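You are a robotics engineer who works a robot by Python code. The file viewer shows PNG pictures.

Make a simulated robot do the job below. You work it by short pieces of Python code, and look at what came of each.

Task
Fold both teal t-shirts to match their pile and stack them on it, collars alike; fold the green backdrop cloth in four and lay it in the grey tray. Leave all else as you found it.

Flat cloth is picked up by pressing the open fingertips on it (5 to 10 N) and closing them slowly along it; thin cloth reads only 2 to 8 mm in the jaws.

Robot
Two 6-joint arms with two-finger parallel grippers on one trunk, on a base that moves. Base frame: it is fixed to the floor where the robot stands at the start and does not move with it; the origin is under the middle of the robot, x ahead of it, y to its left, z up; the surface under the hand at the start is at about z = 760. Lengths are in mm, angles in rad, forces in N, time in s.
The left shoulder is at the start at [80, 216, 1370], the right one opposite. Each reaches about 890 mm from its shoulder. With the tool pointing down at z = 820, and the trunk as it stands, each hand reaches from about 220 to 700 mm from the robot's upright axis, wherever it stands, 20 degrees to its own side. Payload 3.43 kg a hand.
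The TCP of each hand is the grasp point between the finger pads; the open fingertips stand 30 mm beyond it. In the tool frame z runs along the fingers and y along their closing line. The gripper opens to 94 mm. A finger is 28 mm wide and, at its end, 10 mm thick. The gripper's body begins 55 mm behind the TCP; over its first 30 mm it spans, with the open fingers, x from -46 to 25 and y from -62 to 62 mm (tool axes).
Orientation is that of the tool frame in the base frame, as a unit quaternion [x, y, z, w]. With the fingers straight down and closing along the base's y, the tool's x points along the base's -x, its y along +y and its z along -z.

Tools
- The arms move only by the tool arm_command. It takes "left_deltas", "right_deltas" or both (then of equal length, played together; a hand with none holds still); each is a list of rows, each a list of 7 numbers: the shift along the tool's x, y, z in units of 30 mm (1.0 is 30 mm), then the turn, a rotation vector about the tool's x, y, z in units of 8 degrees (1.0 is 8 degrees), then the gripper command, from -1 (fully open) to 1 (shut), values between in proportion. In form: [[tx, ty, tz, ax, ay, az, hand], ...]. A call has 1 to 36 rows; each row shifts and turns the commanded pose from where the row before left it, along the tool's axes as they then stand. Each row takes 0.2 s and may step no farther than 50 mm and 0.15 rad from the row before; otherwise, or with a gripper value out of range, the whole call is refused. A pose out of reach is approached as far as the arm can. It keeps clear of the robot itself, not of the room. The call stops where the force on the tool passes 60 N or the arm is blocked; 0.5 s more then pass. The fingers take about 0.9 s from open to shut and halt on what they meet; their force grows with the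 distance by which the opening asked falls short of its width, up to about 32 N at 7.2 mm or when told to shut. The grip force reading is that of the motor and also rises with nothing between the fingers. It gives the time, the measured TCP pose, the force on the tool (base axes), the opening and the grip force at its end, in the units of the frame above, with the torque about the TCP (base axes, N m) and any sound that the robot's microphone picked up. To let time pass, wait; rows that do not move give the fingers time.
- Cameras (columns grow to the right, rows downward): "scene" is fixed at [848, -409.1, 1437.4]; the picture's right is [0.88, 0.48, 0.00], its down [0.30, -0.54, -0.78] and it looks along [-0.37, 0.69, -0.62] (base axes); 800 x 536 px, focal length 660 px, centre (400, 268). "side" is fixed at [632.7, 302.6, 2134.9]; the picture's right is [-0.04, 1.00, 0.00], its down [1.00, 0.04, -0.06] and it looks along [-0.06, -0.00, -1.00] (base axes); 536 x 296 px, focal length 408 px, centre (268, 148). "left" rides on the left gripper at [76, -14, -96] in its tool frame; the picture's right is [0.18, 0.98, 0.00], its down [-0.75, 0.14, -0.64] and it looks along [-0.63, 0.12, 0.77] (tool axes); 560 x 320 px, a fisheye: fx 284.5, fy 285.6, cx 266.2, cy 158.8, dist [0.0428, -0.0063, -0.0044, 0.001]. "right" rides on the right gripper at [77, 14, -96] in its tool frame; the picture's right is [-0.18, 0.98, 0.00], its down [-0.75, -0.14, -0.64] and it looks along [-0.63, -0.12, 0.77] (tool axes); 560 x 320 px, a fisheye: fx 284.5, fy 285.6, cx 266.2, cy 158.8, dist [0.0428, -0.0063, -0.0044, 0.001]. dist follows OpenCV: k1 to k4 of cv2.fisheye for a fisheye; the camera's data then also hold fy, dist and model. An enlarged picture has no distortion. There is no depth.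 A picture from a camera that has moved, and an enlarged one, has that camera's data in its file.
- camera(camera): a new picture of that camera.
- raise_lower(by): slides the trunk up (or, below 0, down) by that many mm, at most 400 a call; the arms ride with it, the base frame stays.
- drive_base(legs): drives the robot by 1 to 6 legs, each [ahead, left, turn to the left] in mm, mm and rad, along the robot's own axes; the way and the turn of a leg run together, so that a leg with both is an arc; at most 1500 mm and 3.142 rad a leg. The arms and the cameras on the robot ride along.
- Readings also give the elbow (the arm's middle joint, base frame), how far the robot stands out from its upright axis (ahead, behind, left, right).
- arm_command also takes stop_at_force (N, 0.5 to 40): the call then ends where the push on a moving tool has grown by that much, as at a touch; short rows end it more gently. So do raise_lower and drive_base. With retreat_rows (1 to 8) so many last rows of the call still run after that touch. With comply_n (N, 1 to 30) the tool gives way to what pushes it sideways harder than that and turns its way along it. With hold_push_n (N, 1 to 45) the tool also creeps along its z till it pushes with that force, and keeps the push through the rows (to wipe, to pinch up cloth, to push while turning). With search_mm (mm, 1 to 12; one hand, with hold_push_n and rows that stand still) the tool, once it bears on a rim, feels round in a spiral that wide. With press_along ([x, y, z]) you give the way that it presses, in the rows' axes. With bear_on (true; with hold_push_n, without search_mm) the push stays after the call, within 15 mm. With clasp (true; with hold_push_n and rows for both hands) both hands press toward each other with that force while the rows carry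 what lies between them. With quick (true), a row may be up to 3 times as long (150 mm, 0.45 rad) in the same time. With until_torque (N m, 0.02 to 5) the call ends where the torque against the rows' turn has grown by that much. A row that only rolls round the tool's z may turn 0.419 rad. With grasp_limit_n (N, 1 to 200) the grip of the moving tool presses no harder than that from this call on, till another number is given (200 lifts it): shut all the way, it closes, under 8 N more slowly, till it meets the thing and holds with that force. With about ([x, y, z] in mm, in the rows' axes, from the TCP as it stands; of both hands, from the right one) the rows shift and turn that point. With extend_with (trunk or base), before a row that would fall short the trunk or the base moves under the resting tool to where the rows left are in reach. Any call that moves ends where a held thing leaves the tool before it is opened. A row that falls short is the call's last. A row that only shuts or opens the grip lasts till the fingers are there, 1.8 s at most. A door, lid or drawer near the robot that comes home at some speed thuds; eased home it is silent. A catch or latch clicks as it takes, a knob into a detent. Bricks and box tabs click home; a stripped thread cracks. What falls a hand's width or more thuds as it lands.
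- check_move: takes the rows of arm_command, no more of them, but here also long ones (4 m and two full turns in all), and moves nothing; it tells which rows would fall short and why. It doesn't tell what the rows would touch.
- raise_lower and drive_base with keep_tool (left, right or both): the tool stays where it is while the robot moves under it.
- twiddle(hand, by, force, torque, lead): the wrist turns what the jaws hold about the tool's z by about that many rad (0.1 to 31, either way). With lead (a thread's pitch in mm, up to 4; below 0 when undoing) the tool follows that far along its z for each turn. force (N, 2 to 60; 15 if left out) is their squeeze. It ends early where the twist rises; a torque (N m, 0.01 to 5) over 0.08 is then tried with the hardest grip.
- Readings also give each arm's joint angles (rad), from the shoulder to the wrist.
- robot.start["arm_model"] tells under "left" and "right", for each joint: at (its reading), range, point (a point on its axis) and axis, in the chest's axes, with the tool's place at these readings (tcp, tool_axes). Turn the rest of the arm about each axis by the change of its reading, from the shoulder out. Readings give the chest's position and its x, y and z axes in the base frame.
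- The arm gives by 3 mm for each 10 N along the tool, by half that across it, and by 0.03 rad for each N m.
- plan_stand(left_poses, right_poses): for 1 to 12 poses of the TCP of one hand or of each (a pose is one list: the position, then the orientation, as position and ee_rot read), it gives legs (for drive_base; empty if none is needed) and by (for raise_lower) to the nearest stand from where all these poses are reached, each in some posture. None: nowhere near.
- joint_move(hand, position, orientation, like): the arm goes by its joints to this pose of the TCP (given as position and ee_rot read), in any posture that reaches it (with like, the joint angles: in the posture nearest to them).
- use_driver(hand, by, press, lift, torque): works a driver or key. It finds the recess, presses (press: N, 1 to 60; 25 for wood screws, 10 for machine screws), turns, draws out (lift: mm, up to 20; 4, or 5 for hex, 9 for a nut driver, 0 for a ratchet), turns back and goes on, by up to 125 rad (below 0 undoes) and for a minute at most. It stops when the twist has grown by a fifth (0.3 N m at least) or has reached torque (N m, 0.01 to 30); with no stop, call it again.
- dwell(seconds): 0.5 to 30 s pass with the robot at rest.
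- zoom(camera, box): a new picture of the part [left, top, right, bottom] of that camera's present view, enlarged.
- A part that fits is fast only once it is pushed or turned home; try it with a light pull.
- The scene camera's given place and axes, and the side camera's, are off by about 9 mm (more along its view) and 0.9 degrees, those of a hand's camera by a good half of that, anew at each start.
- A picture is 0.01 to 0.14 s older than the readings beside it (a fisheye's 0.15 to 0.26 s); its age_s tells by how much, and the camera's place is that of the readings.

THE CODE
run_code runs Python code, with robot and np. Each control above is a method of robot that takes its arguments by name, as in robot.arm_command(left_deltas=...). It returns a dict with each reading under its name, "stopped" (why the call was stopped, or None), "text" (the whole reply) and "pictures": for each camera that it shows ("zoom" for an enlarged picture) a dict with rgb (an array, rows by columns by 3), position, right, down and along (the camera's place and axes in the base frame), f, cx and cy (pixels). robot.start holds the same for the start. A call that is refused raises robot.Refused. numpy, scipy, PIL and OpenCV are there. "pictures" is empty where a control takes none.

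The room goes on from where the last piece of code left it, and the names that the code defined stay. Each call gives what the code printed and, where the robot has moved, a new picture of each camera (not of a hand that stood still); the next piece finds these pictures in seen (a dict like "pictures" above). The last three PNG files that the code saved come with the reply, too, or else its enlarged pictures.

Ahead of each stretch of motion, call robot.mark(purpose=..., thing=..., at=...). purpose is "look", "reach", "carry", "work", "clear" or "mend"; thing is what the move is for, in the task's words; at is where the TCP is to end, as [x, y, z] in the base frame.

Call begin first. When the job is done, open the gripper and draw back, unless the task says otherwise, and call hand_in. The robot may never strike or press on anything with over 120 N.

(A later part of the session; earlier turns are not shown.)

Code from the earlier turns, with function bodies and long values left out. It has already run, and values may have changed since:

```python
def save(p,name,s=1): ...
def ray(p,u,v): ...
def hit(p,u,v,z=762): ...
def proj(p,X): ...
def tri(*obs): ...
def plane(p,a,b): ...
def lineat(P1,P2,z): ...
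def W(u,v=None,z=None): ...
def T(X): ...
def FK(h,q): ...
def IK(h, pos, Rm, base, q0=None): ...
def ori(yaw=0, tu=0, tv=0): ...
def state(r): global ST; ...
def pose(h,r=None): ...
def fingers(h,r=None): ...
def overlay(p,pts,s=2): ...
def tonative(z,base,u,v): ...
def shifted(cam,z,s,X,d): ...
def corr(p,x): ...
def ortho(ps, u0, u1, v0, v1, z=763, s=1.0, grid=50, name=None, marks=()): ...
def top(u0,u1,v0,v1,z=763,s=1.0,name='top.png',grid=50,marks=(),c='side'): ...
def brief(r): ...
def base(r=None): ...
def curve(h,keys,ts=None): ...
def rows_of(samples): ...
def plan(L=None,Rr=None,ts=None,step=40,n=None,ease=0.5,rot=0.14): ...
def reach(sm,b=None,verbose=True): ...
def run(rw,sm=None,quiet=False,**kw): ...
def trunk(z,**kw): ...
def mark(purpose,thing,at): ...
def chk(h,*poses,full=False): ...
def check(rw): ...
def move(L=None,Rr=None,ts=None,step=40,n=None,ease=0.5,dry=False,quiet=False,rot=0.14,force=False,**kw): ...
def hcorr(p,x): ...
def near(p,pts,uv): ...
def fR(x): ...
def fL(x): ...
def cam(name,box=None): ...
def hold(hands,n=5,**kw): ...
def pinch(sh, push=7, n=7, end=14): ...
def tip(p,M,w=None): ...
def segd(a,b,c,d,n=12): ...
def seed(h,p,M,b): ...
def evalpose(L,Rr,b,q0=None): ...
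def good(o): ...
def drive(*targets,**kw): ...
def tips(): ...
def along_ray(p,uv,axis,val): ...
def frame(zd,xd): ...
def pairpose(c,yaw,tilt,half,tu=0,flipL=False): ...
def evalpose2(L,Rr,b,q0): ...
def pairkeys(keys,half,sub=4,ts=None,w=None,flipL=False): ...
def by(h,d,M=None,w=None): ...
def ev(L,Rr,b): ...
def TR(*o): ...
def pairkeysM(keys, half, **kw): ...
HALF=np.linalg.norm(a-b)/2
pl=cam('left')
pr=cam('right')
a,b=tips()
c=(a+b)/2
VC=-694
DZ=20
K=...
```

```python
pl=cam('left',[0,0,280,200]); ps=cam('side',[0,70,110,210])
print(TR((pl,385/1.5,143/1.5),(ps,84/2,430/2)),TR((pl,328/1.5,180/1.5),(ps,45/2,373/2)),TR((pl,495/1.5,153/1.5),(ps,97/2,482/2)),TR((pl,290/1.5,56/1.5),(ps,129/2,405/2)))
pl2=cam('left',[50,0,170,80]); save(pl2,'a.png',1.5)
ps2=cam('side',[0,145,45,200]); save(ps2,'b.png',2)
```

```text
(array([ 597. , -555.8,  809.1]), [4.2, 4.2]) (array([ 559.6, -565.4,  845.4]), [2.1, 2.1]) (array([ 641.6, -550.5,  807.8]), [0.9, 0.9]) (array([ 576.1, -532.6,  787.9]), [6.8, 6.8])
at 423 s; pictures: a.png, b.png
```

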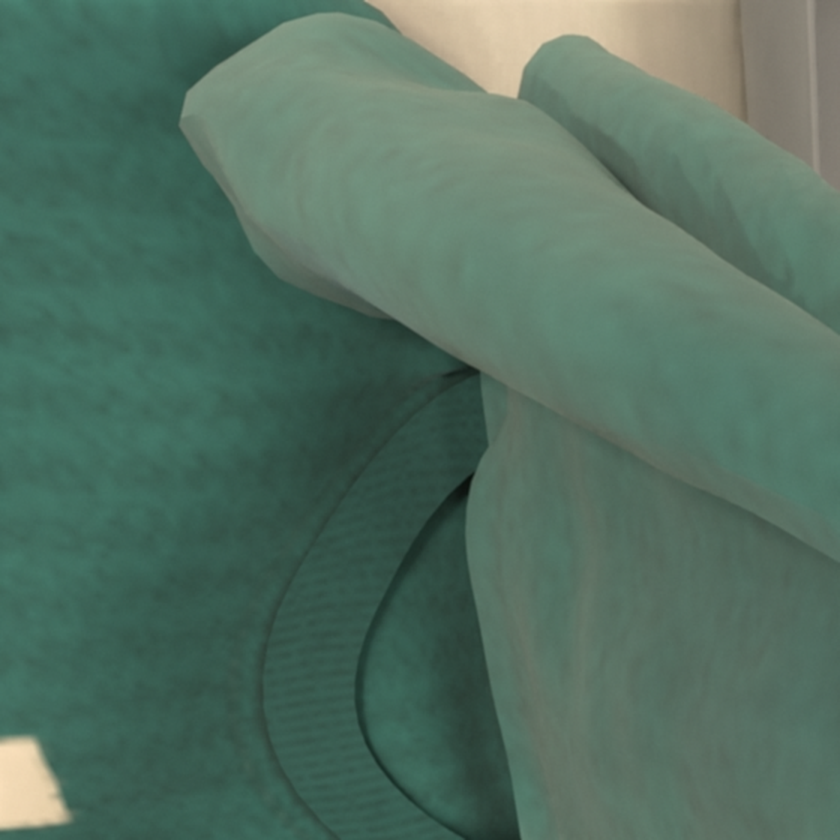

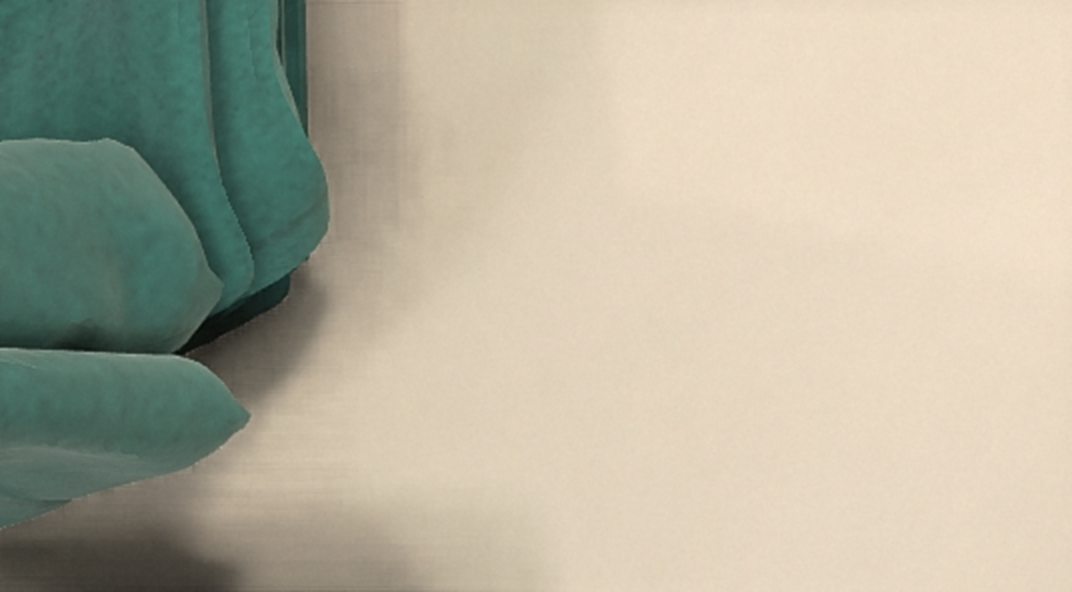

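```python
a,b=tips(); c=(a+b)/2; VC=-695
K=pairkeysM([(*c,90,42,0),(560,VC,1079,90,43,0),(480,VC,1006,90,46,0),(400,VC,924,90,49,0),(335,VC,859,90,51,0)],HALF,ts=[0,0.8,2,3.2,4.2])
r=move(**K,n=18,ease=0.3)
save(cam('right',[0,0,380,200]),'a.png',1.5); save(cam('left',[0,0,380,200]),'b.png',1.5)
o=top(230,720,-680,-450,z=825,s=2,name='c.png')
```

```text
t=427.3 stopped=None base=[-130.02 -686.77    0.02 1496.6 ]
 left p=[ 310.1 -596.7  880.2] z=[ 0.77 -0.   -0.63] y=[ 0.63 -0.    0.77] F=[-0.2 -1.5 -0.6] w=6.5 gf=26.0 q=[-0.57 -0.26  0.    1.54 -0.78 -0.63 -0.52]
 right p=[ 310.7 -792.6  879.2] z=[ 0.77 -0.   -0.64] y=[0.64 0.   0.77] F=[ 5.  -2.9 -0.2] w=7.2 gf=21.0 q=[-0.5  -0.29  0.    1.56 -0.75 -0.59  2.57]
  left joints allow a turn about the tool's z of: [2.443, -3.491] | right joints allow a turn about the tool's z of: [0.349, -5.585]
at 431 s; pictures: scene, right, left, side, a.png, b.png, c.png
```

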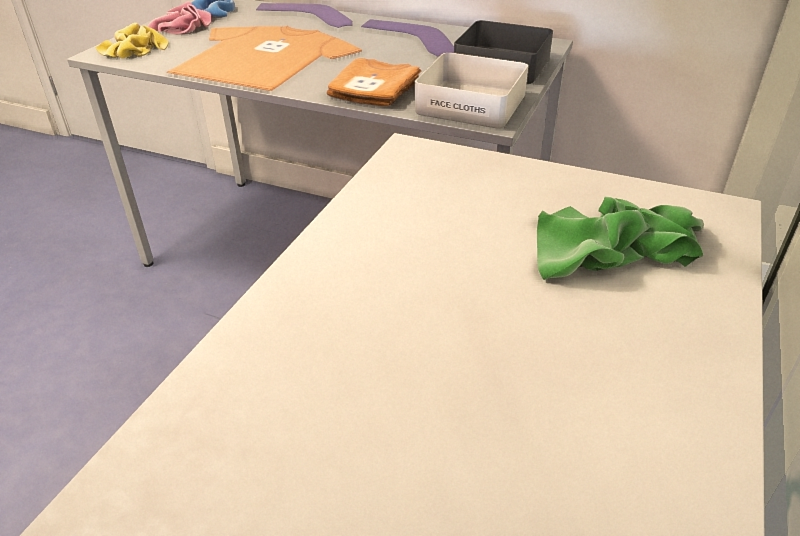

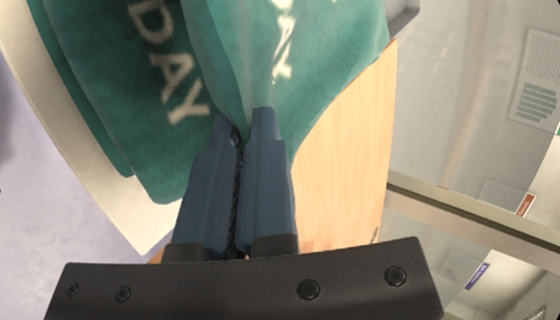

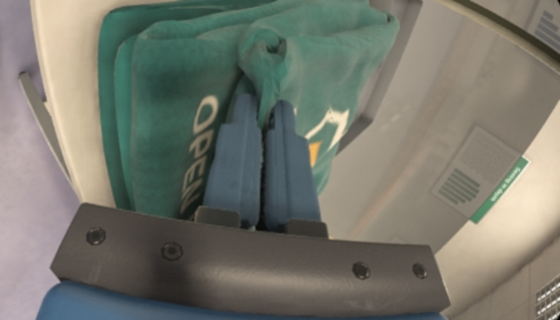

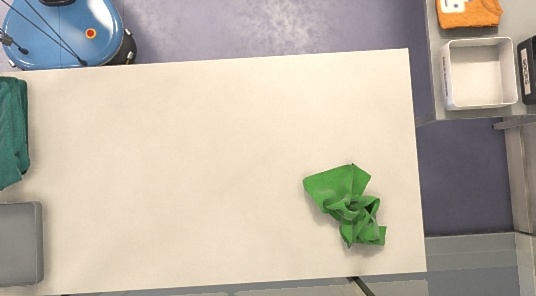

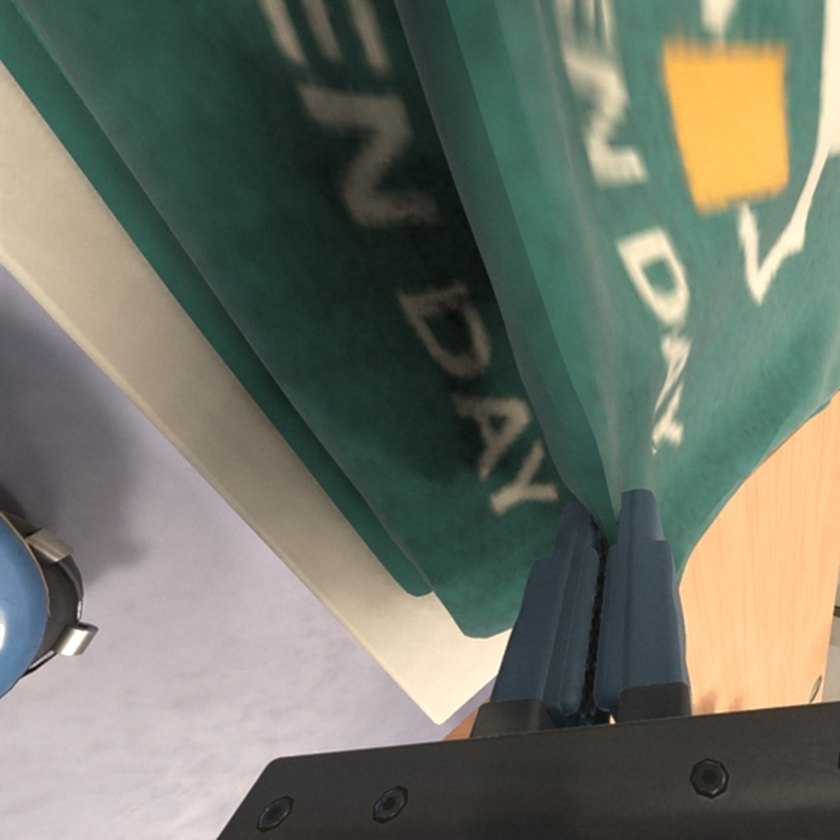

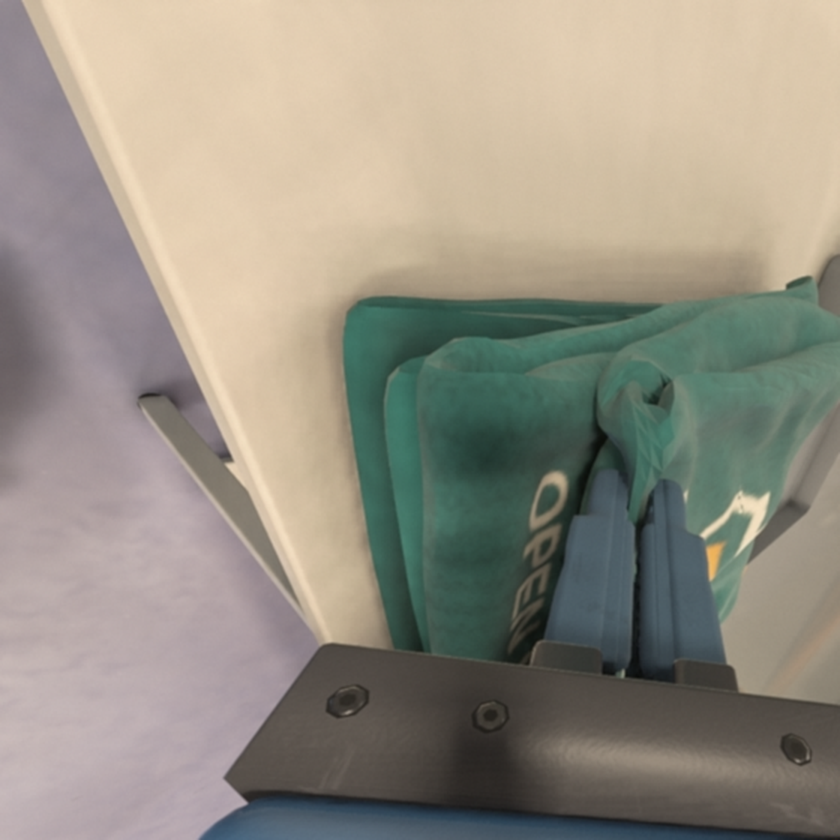

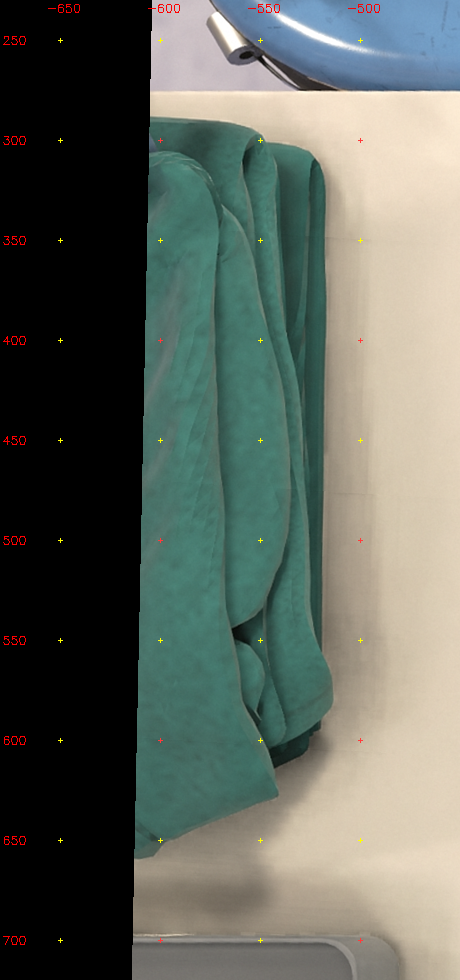

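```python
a,b=tips(); c=(a+b)/2
K=pairkeysM([(*c,90,51,0),(316,VC,845,90,52,0),(299,VC,833,90,52,0)],HALF,sub=2)
r=move(**K,n=5,ease=0.3)
o=top(230,720,-680,-450,z=820,s=2,name='c.png')
save(cam('right',[0,0,380,200]),'a.png',1.5); save(cam('left',[0,0,380,200]),'b.png',1.5)
```

```text
t=435.0 stopped=None base=[-130.02 -686.77    0.02 1496.6 ]
 left p=[ 275.7 -596.7  851.5] z=[ 0.79 -0.   -0.61] y=[ 0.61 -0.    0.79] F=[ 0.2 -1.6  0.4] w=6.5 gf=26.3 q=[-0.67 -0.3   0.    1.45 -1.   -0.61 -0.22]
 right p=[ 276.3 -793.5  851.7] z=[ 0.79  0.   -0.61] y=[ 0.61 -0.    0.79] F=[ 5.  -2.5 -2.2] w=7.2 gf=21.1 q=[-0.59 -0.33  0.    1.48 -1.   -0.56  2.89]
  left joints allow a turn about the tool's z of: [2.793, -3.142] | right joints allow a turn about the tool's z of: [0.0, -5.934]
at 439 s; pictures: scene, right, left, side, c.png, a.png, b.png
```

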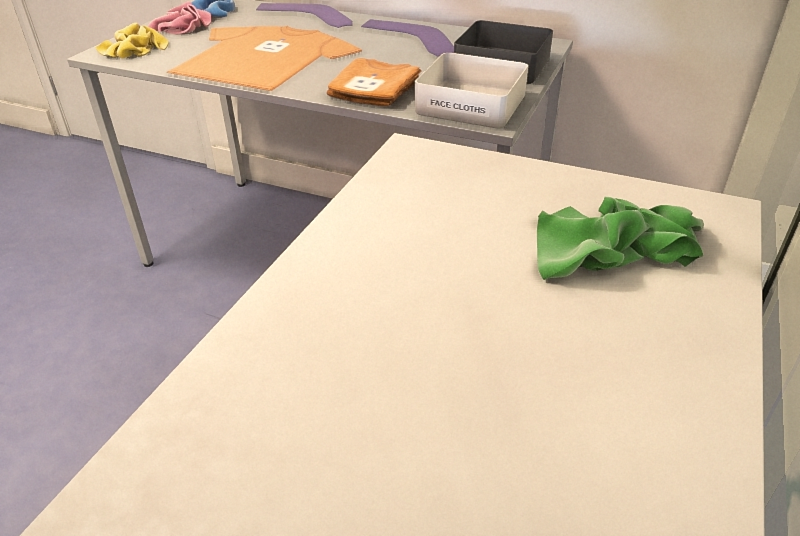

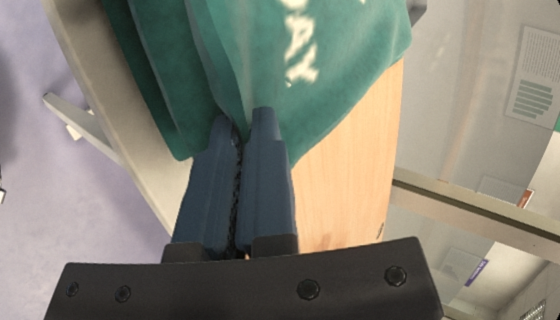

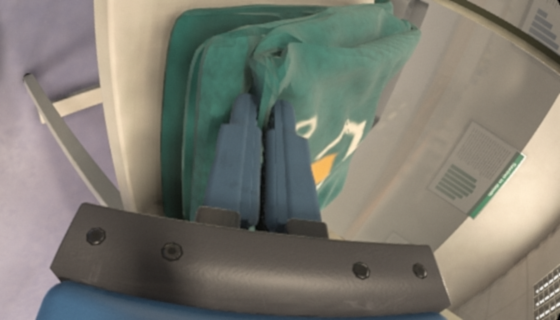

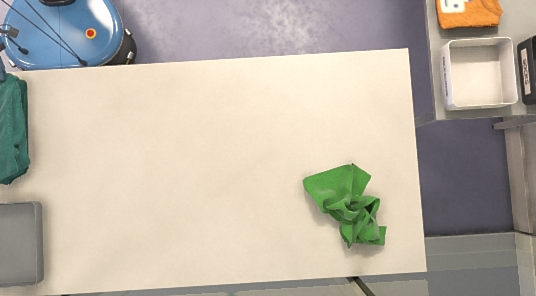

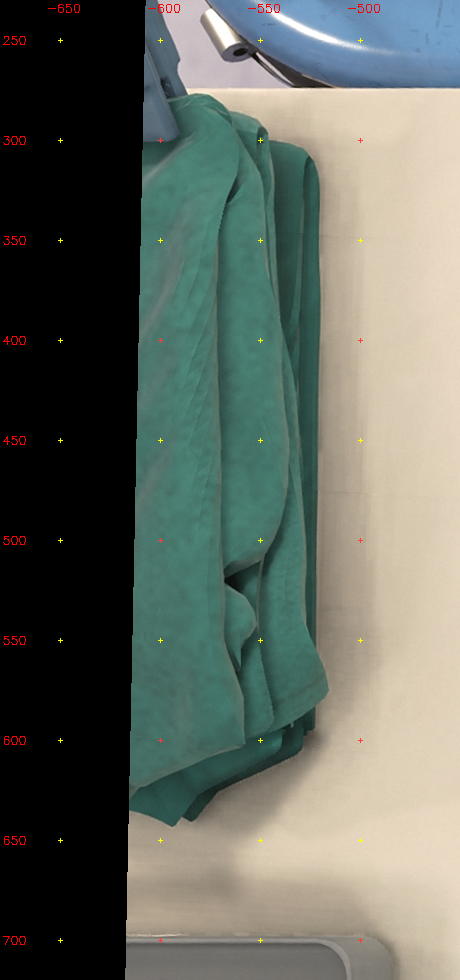

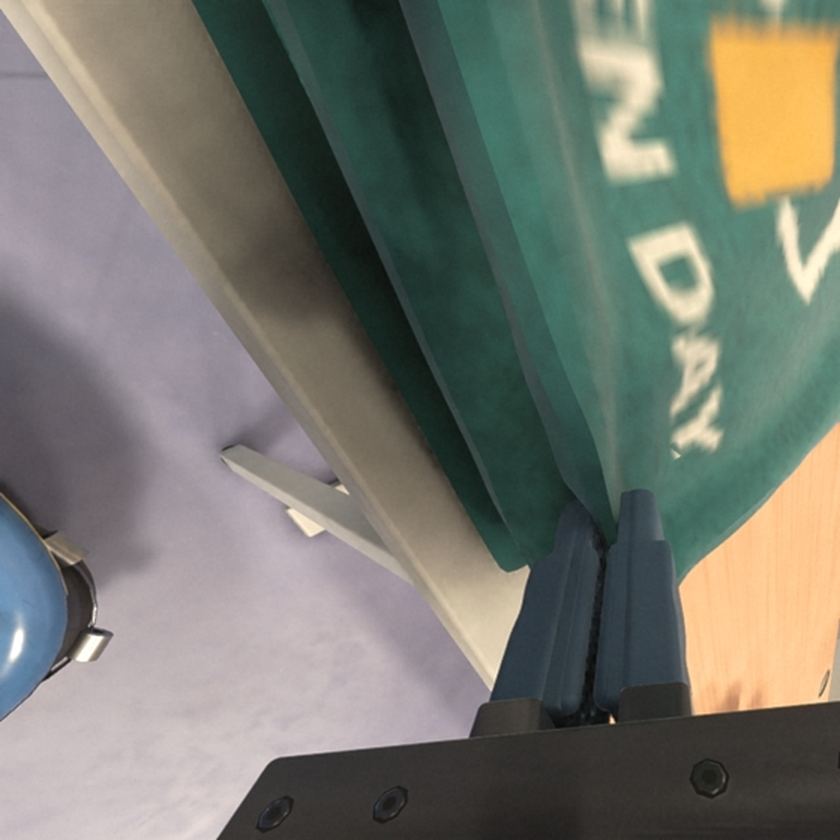

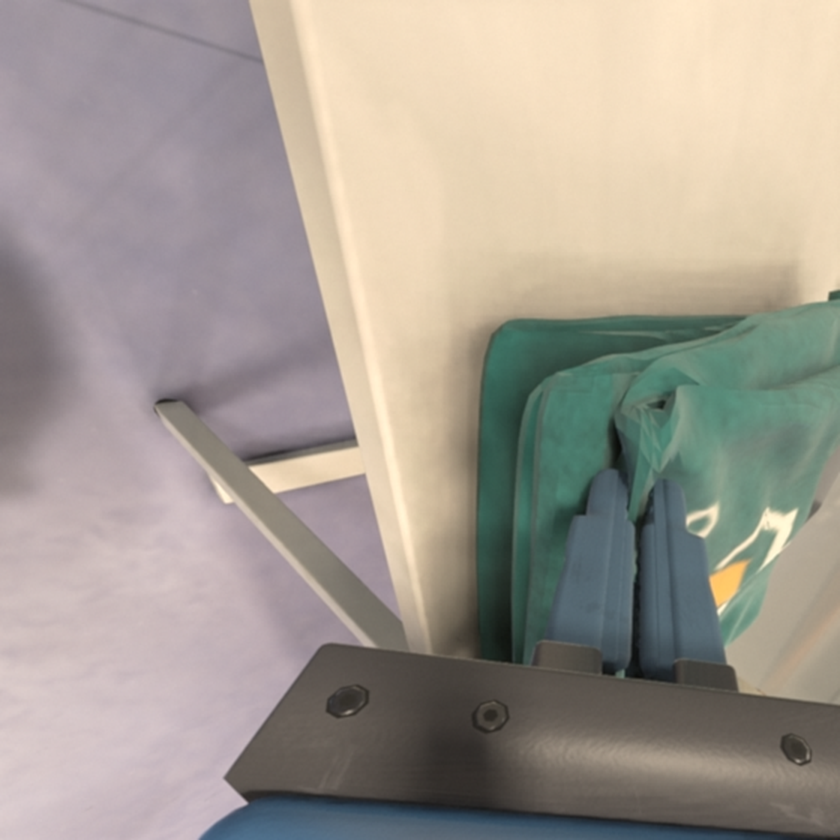

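```python
mark('clear','folded teal t-shirt on the pile',(278,-695,975))
a,b=tips(); c=(a+b)/2
K=pairkeysM([(*c,90,52,0),(298,VC,833,90,51.5,0),(276,VC,839,90,46,0),(259,VC,866,90,36,0),(290,VC,950,90,25,0)],HALF,sub=2,ts=[0,1,2,3,4.5],w=24)
r=move(**K,n=12,ease=0.1)
ortho([cam('left'),cam('left',[260,0,500,240]),cam('left',[160,0,360,240])],230,720,-900,-480,z=835,s=1.6,name='a.png')
o=top(230,720,-680,-450,z=820,s=2,name='c.png')
save(cam('right',[100,0,460,220]),'b.png',1.5)
```

```text
t=444.0 stopped=None base=[-130.02 -686.77    0.02 1496.6 ]
 left p=[ 277.9 -596.5  976.8] z=[ 0.42 -0.01 -0.91] y=[0.91 0.   0.42] F=[-1.8  0.1 -0.5] w=23.6 gf=0.2 q=[-0.49 -0.24  0.    2.01 -0.19 -1.38 -1.09]
 right p=[ 277.9 -792.4  976.9] z=[ 0.42  0.01 -0.91] y=[0.91 0.   0.42] F=[ 1.7 -1.5  2.5] w=24.1 gf=0.0 q=[-0.42 -0.27  0.    2.04 -0.18 -1.36  2.  ]
  left joints allow a turn about the tool's z of: [1.92, -4.014] | right joints allow a turn about the tool's z of: [0.873, -4.887]
at 444 s; pictures: scene, right, left, side, a.png, c.png, b.png
```

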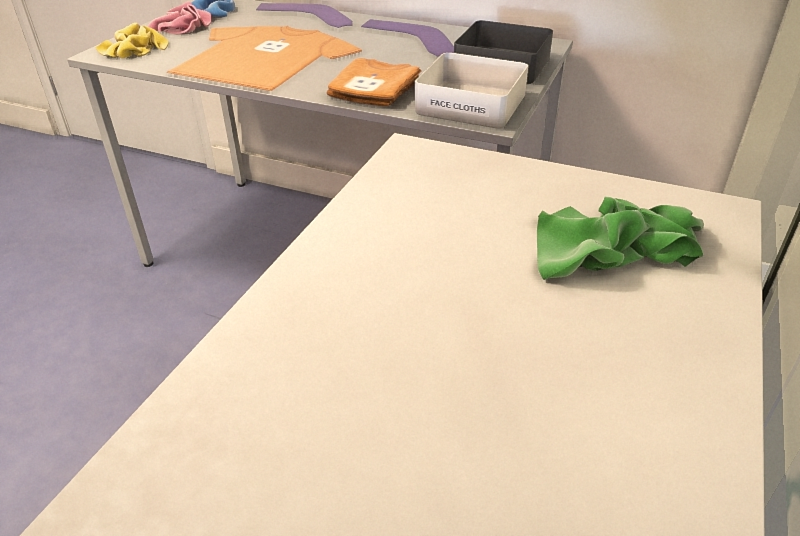

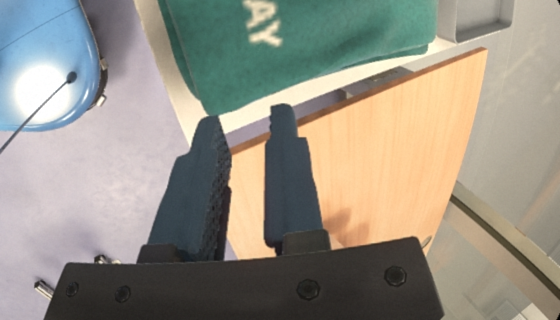

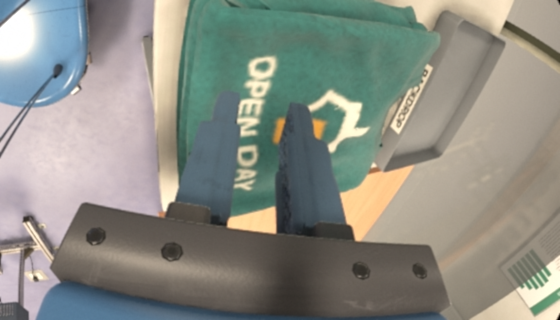

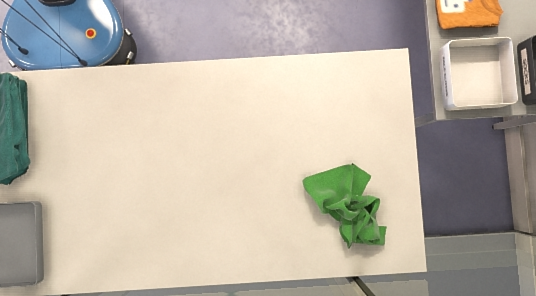

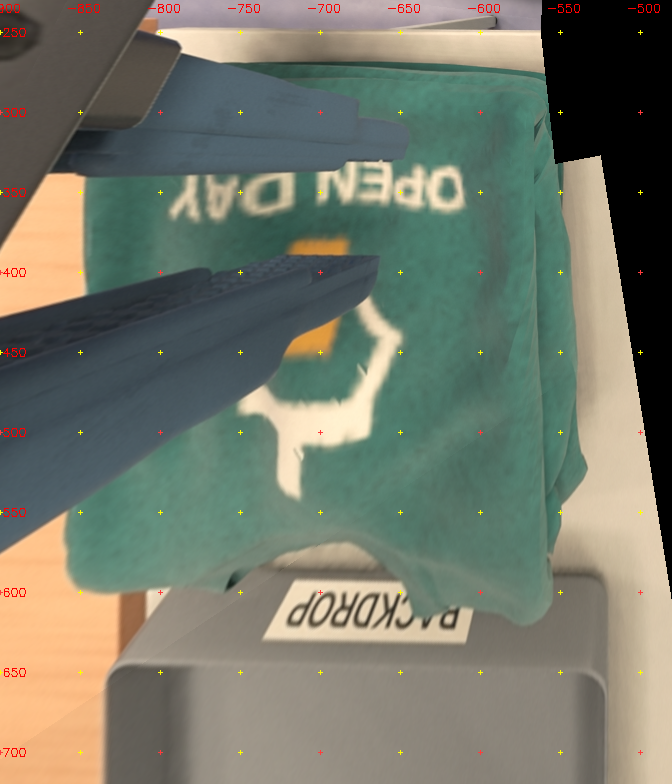

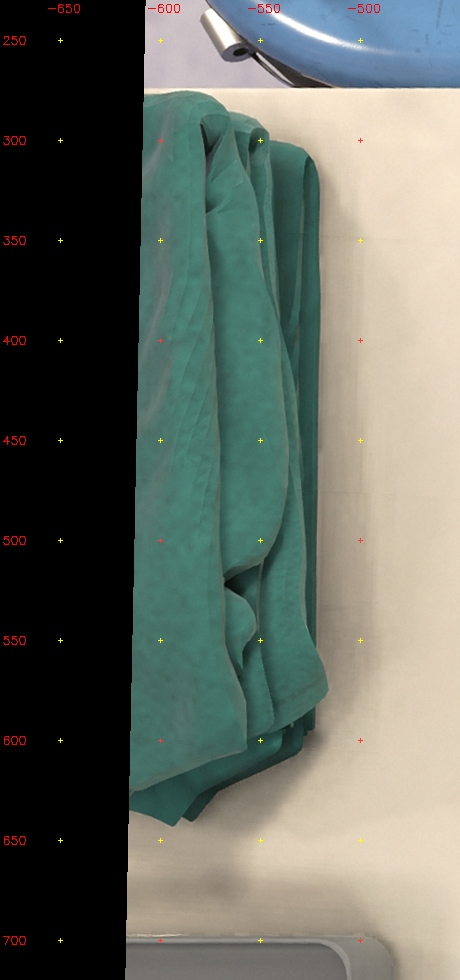

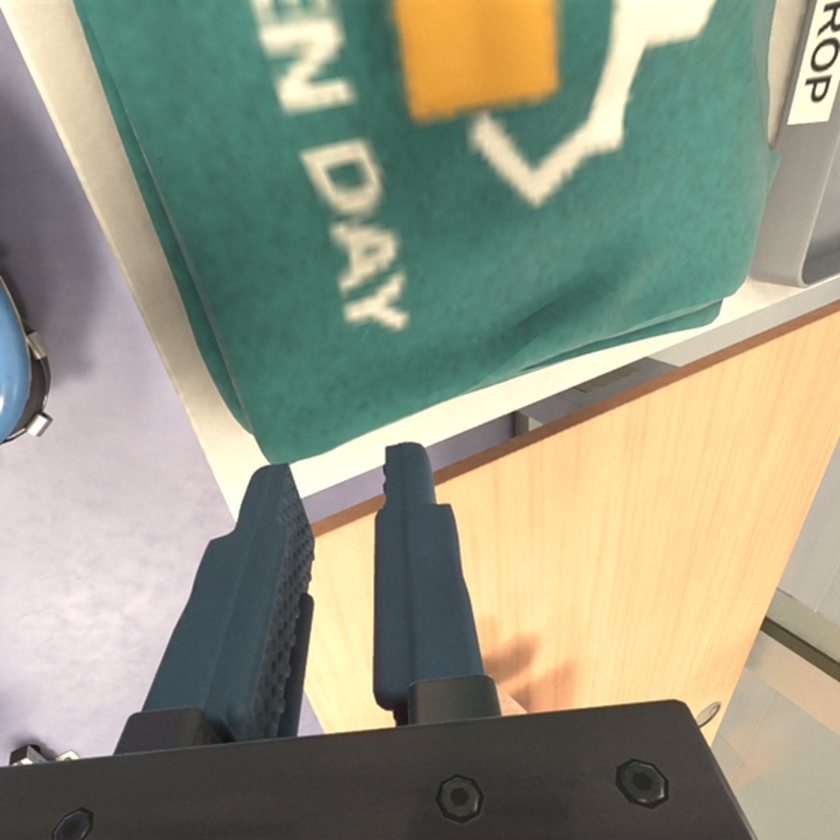

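```python
top(610,950,330,660,z=775,s=3,name='a.png')
gs=cam('scene',[525,180,715,295]); save(gs,'b.png',1.7)
gt=cam('side',[295,158,395,253]); save(gt,'c.png',2.5)
```

```text
at 444 s; pictures: a.png, b.png, c.png
```

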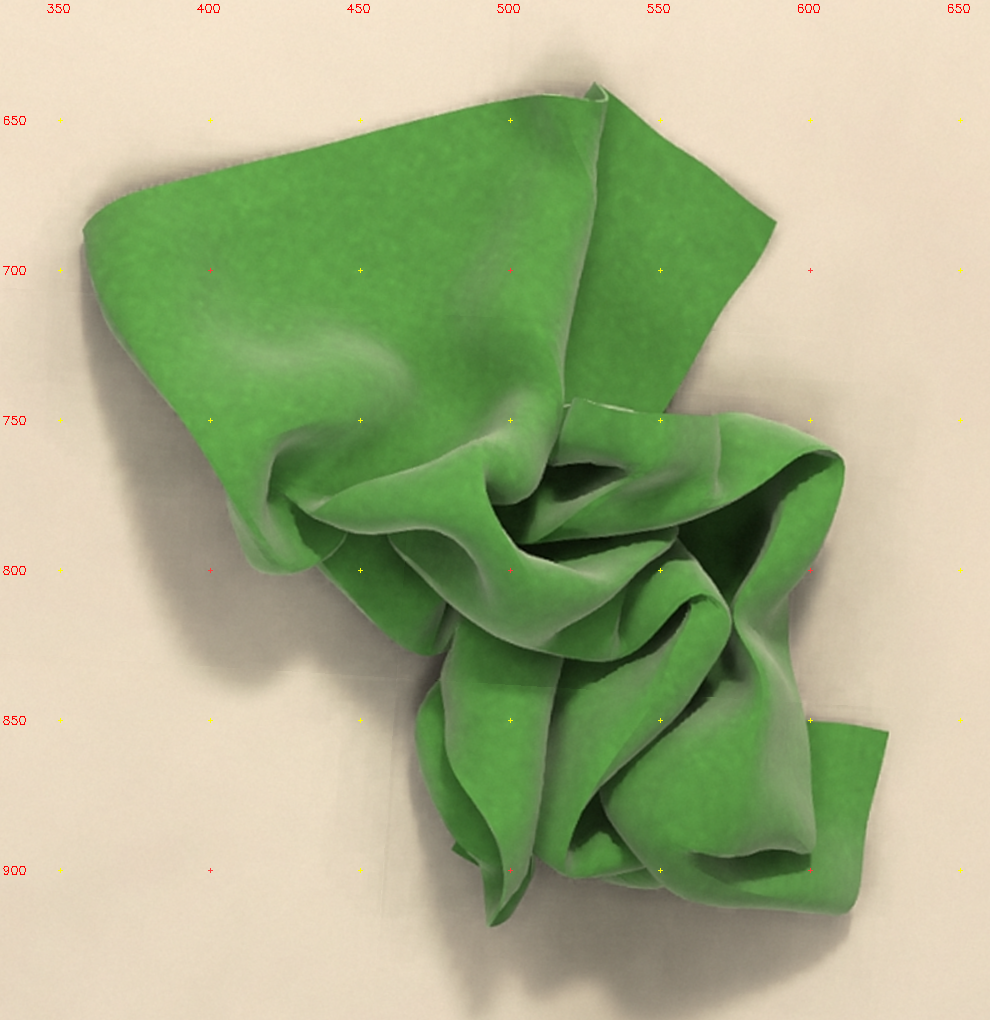

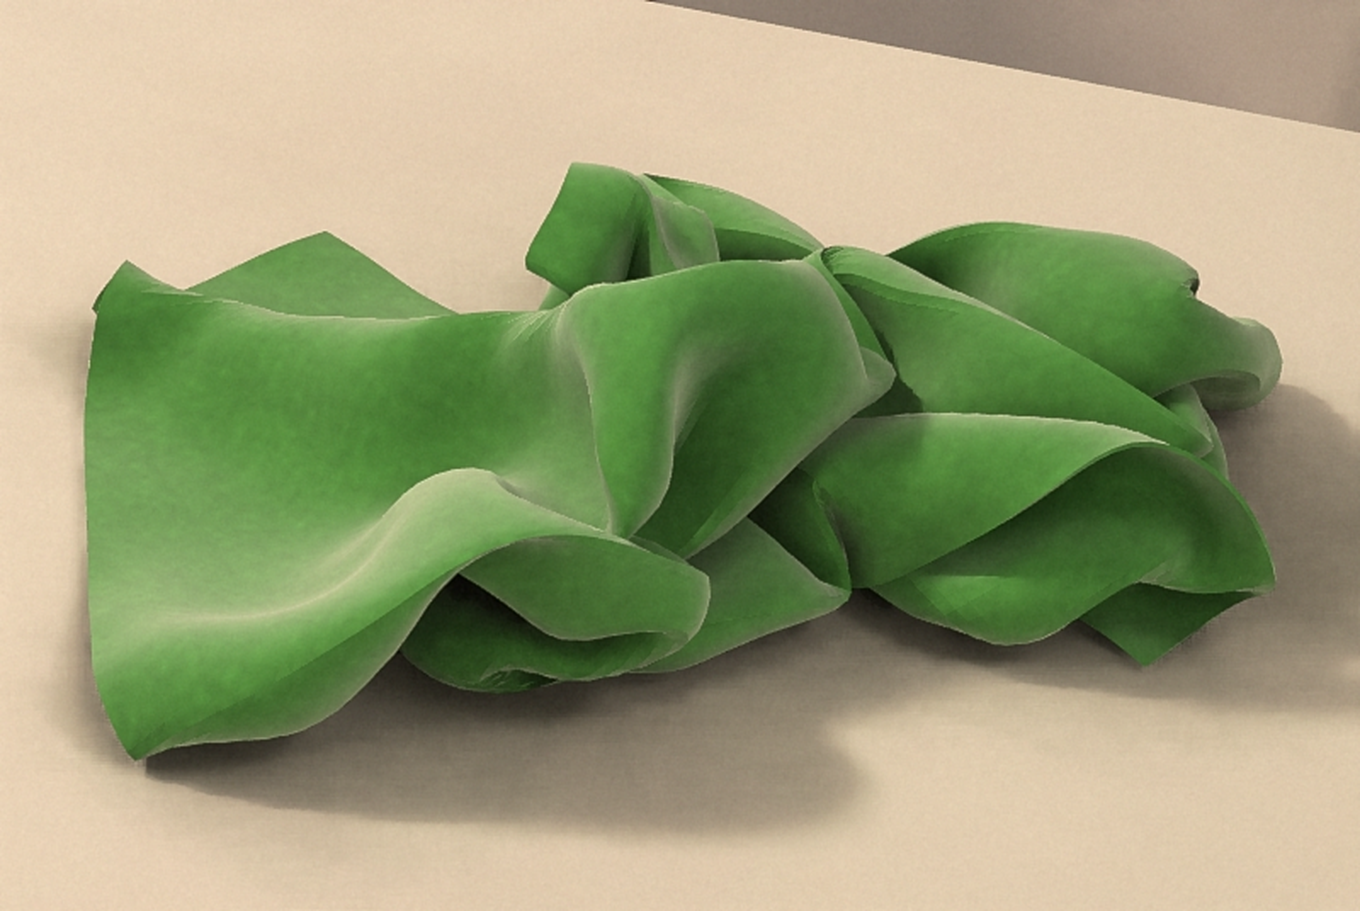

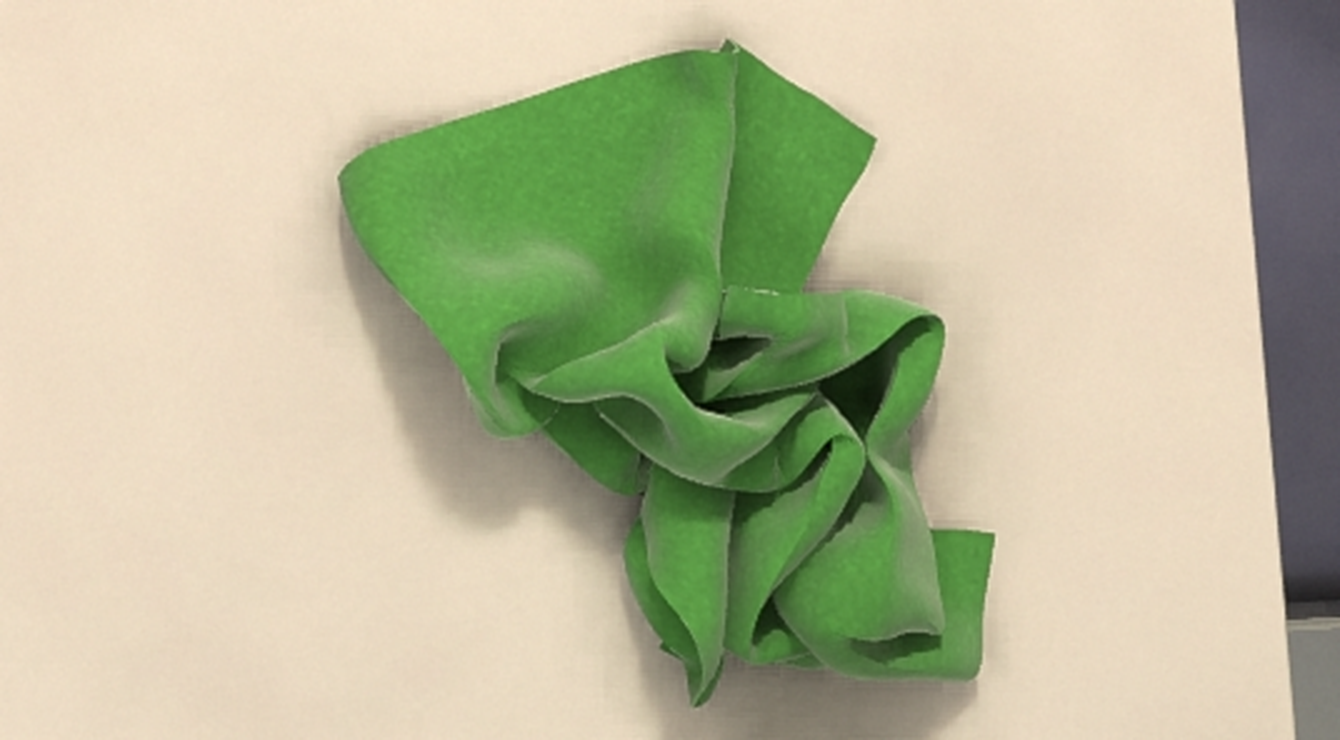

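```python
Apt=np.array([684,589.]); bis=np.array([0.2,-0.98]); cA=Apt+bis*27; print(cA)
mark('reach','green backdrop cloth, a corner',(cA[0],cA[1],791))
drive((-60,-300,0),(50,300,0))
MA=ori(11.5)
Lk=[tip((600,480,985),ori(-40,12),26),tip((cA[0],cA[1],985),MA,26)]
Rk=[tip((500,130,1060),ori(-60,35),34),tip((530,90,1170),ori(-20,50),44)]
move(L=Lk,Rr=Rk,dry=True)
```

```text
[689.4  562.54]
t=450.0 stopped=None base=[  57.33  301.04   -0.01 1496.6 ]
 left p=[461.4 385.9 977.6] z=[ 0.42 -0.01 -0.91] y=[ 0.91 -0.02  0.42] F=[-1.1 -0.8 -0.2] w=23.6 gf=0.1 q=[-0.5  -0.24  0.    2.01 -0.2  -1.38 -1.09]
 right p=[458.6 190.8 976.4] z=[ 0.42 -0.01 -0.91] y=[ 0.91 -0.02  0.42] F=[ 3.3 -1.5 -0.2] w=24.1 gf=0.1 q=[-0.43 -0.26  0.    2.03 -0.19 -1.37  2.01]
check: 18 every row is in reach
 reach left n 18 err 0 elbow zmin 1133 q [ 0.09  0.59  0.    1.11  0.   -1.7   0.12]
 reach right n 18 err 0 elbow zmin 1135 q [-0.03 -0.23  0.    2.53 -0.02 -1.43  0.37]
at 450 s; pictures: scene, right, left, side
```

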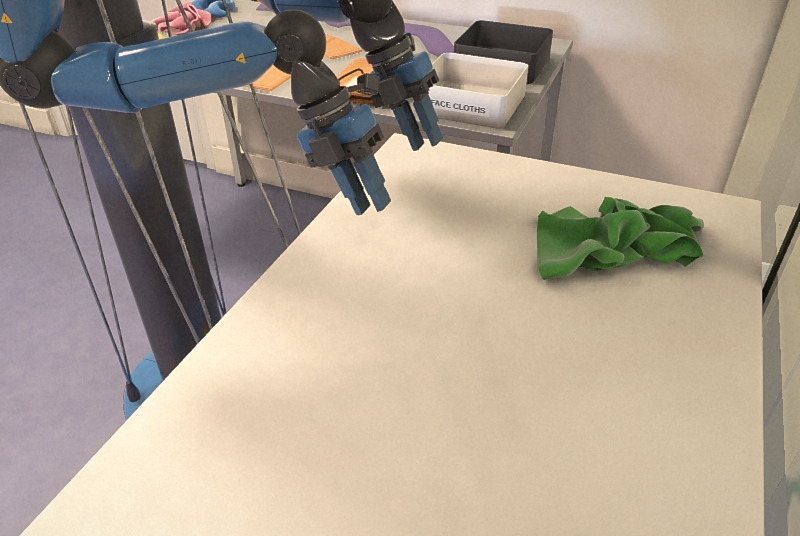

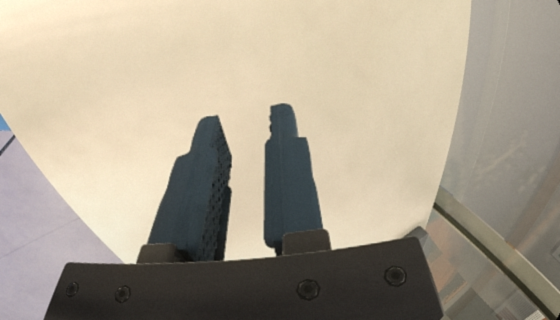

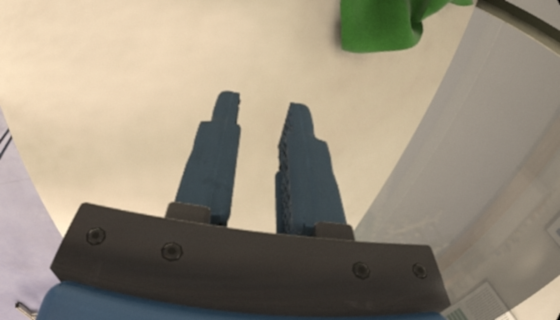

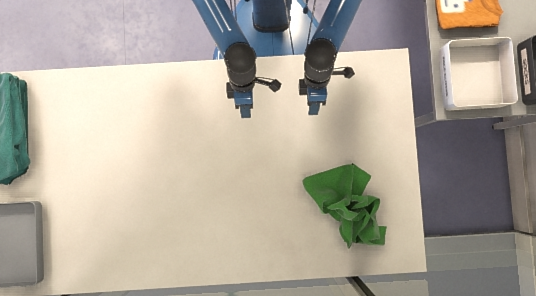

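```python
move(L=Lk,Rr=Rk,quiet=True)
trunk(1330)
pl=cam('left',[120,0,420,200]); save(pl,'l.png',1.4)
print(tips())
```

```text
t=457.3 stopped=None base=[  57.48  301.52   -0.01 1330.1 ]
 left p=[689.8 563.7 848.5] z=[-0.  0. -1.] y=[-0.2   0.98  0.  ] F=[-0.4 -0.9 -0.8] w=26.4 gf=0.0 q=[ 0.09  0.6   0.    1.1   0.   -1.7   0.12]
 right p=[ 506.1   91.3 1024. ] z=[ 0.76 -0.   -0.65] y=[0.22 0.94 0.26] F=[ 3.2 -2.3  0.1] w=42.9 gf=0.0 q=[-0.02 -0.23  0.    2.54 -0.01 -1.44  0.36]
[array([689.64, 563.77, 818.5 ]), array([ 528.99,   91.29, 1004.65])]
at 457 s; pictures: scene, right, left, side, l.png
```

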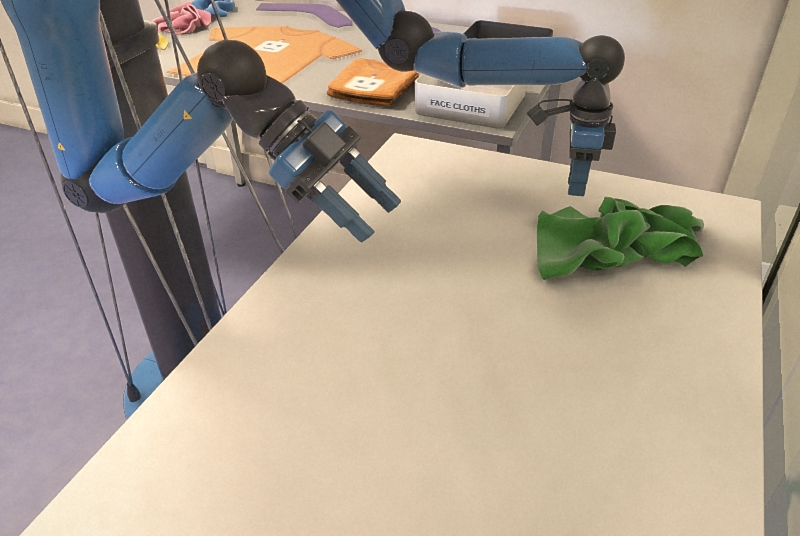

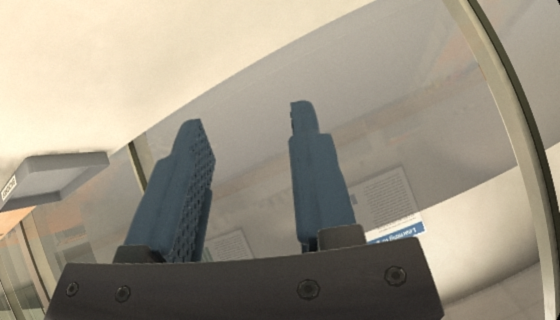

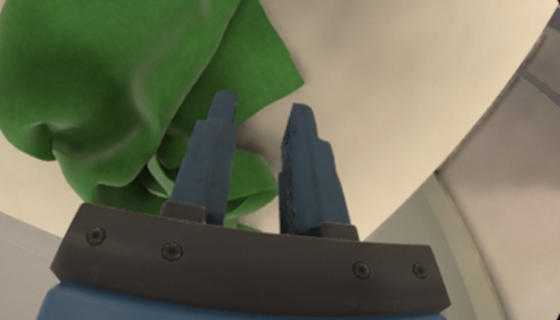

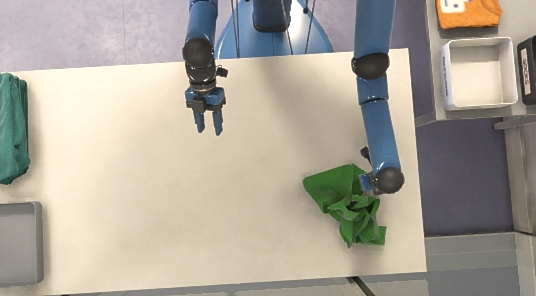

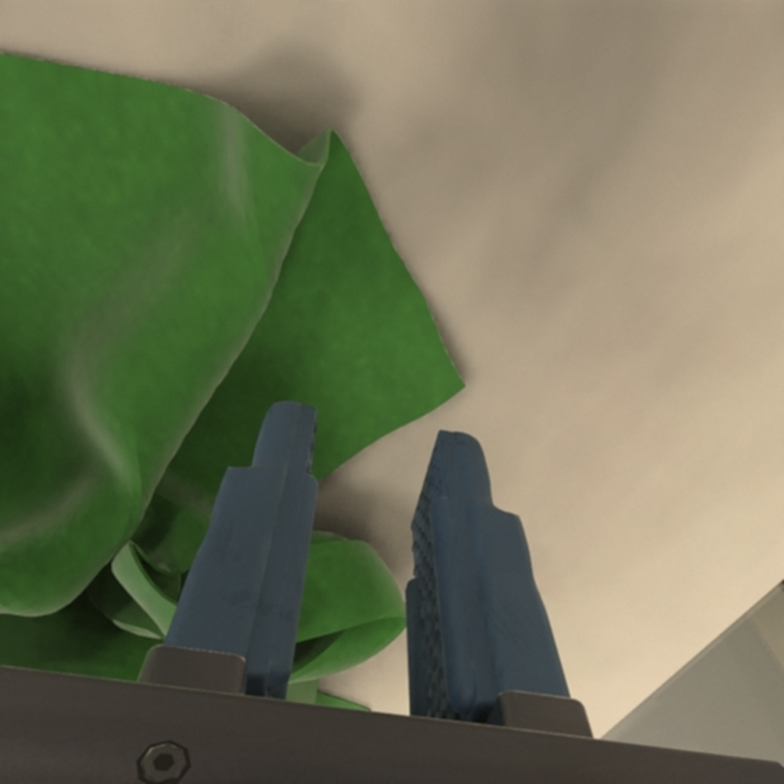

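```python
Ah=T(hit(pl,466/1.4,384/1.4,762)); print(Ah,TR((pl,466/1.4,384/1.4),(gt,876/2.5,139/2.5)))
cA=Ah[:2]+bis*27; print(cA)
r=move(L=[((cA[0],cA[1],800),MA,26),((cA[0],cA[1],789.6),MA,26)],ts=[4,7],n=7,ease=0.1)
save(cam('left',[120,0,420,200]),'l0.png',1.2)
r=pinch({'left':(bis[0],bis[1],0)},push=None,n=5,end=14)
save(cam('left',[120,0,420,200]),'l.png',1.2)
```

```text
[683.02 593.53 762.  ] (array([684.3, 593.5, 758.8]), [1.0, 1.0])
[688.42 567.07]
t=458.9 stopped=None base=[  57.38  301.53   -0.01 1330.3 ]
 left p=[688.2 566.9 791.5] z=[ 0. -0. -1.] y=[-0.2   0.98 -0.  ] F=[-0.1  0.   4.4] w=26.4 gf=0.1 q=[ 0.09  0.61  0.    0.89  0.   -1.5   0.11]
 right p=[ 505.1   91.  1023.8] z=[ 0.76 -0.   -0.65] y=[0.22 0.94 0.26] F=[ 3.3 -2.   0.3] w=42.9 gf=0.1 q=[-0.02 -0.23  0.    2.54 -0.01 -1.44  0.36]
  left joints allow a turn about the tool's z of: [2.967, -2.793]
t=460.6 stopped=None base=[  57.48  301.52   -0.01 1330.2 ]
 left p=[690.5 557.9 791.6] z=[ 0.01 -0.   -1.  ] y=[-0.2   0.98 -0.  ] F=[0.2 2.  6.3] w=1.7 gf=32.4 q=[ 0.08  0.61  0.    0.89  0.   -1.49  0.13]
 right p=[ 505.1   91.1 1023.8] z=[ 0.76 -0.   -0.65] y=[0.22 0.94 0.26] F=[ 3.6 -2.  -0.1] w=42.9 gf=0.0 q=[-0.02 -0.23  0.    2.54 -0.01 -1.44  0.36]
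  left joints allow a turn about the tool's z of: [3.142, -2.793]
at 461 s; pictures: scene, left, side, l0.png, l.png
```

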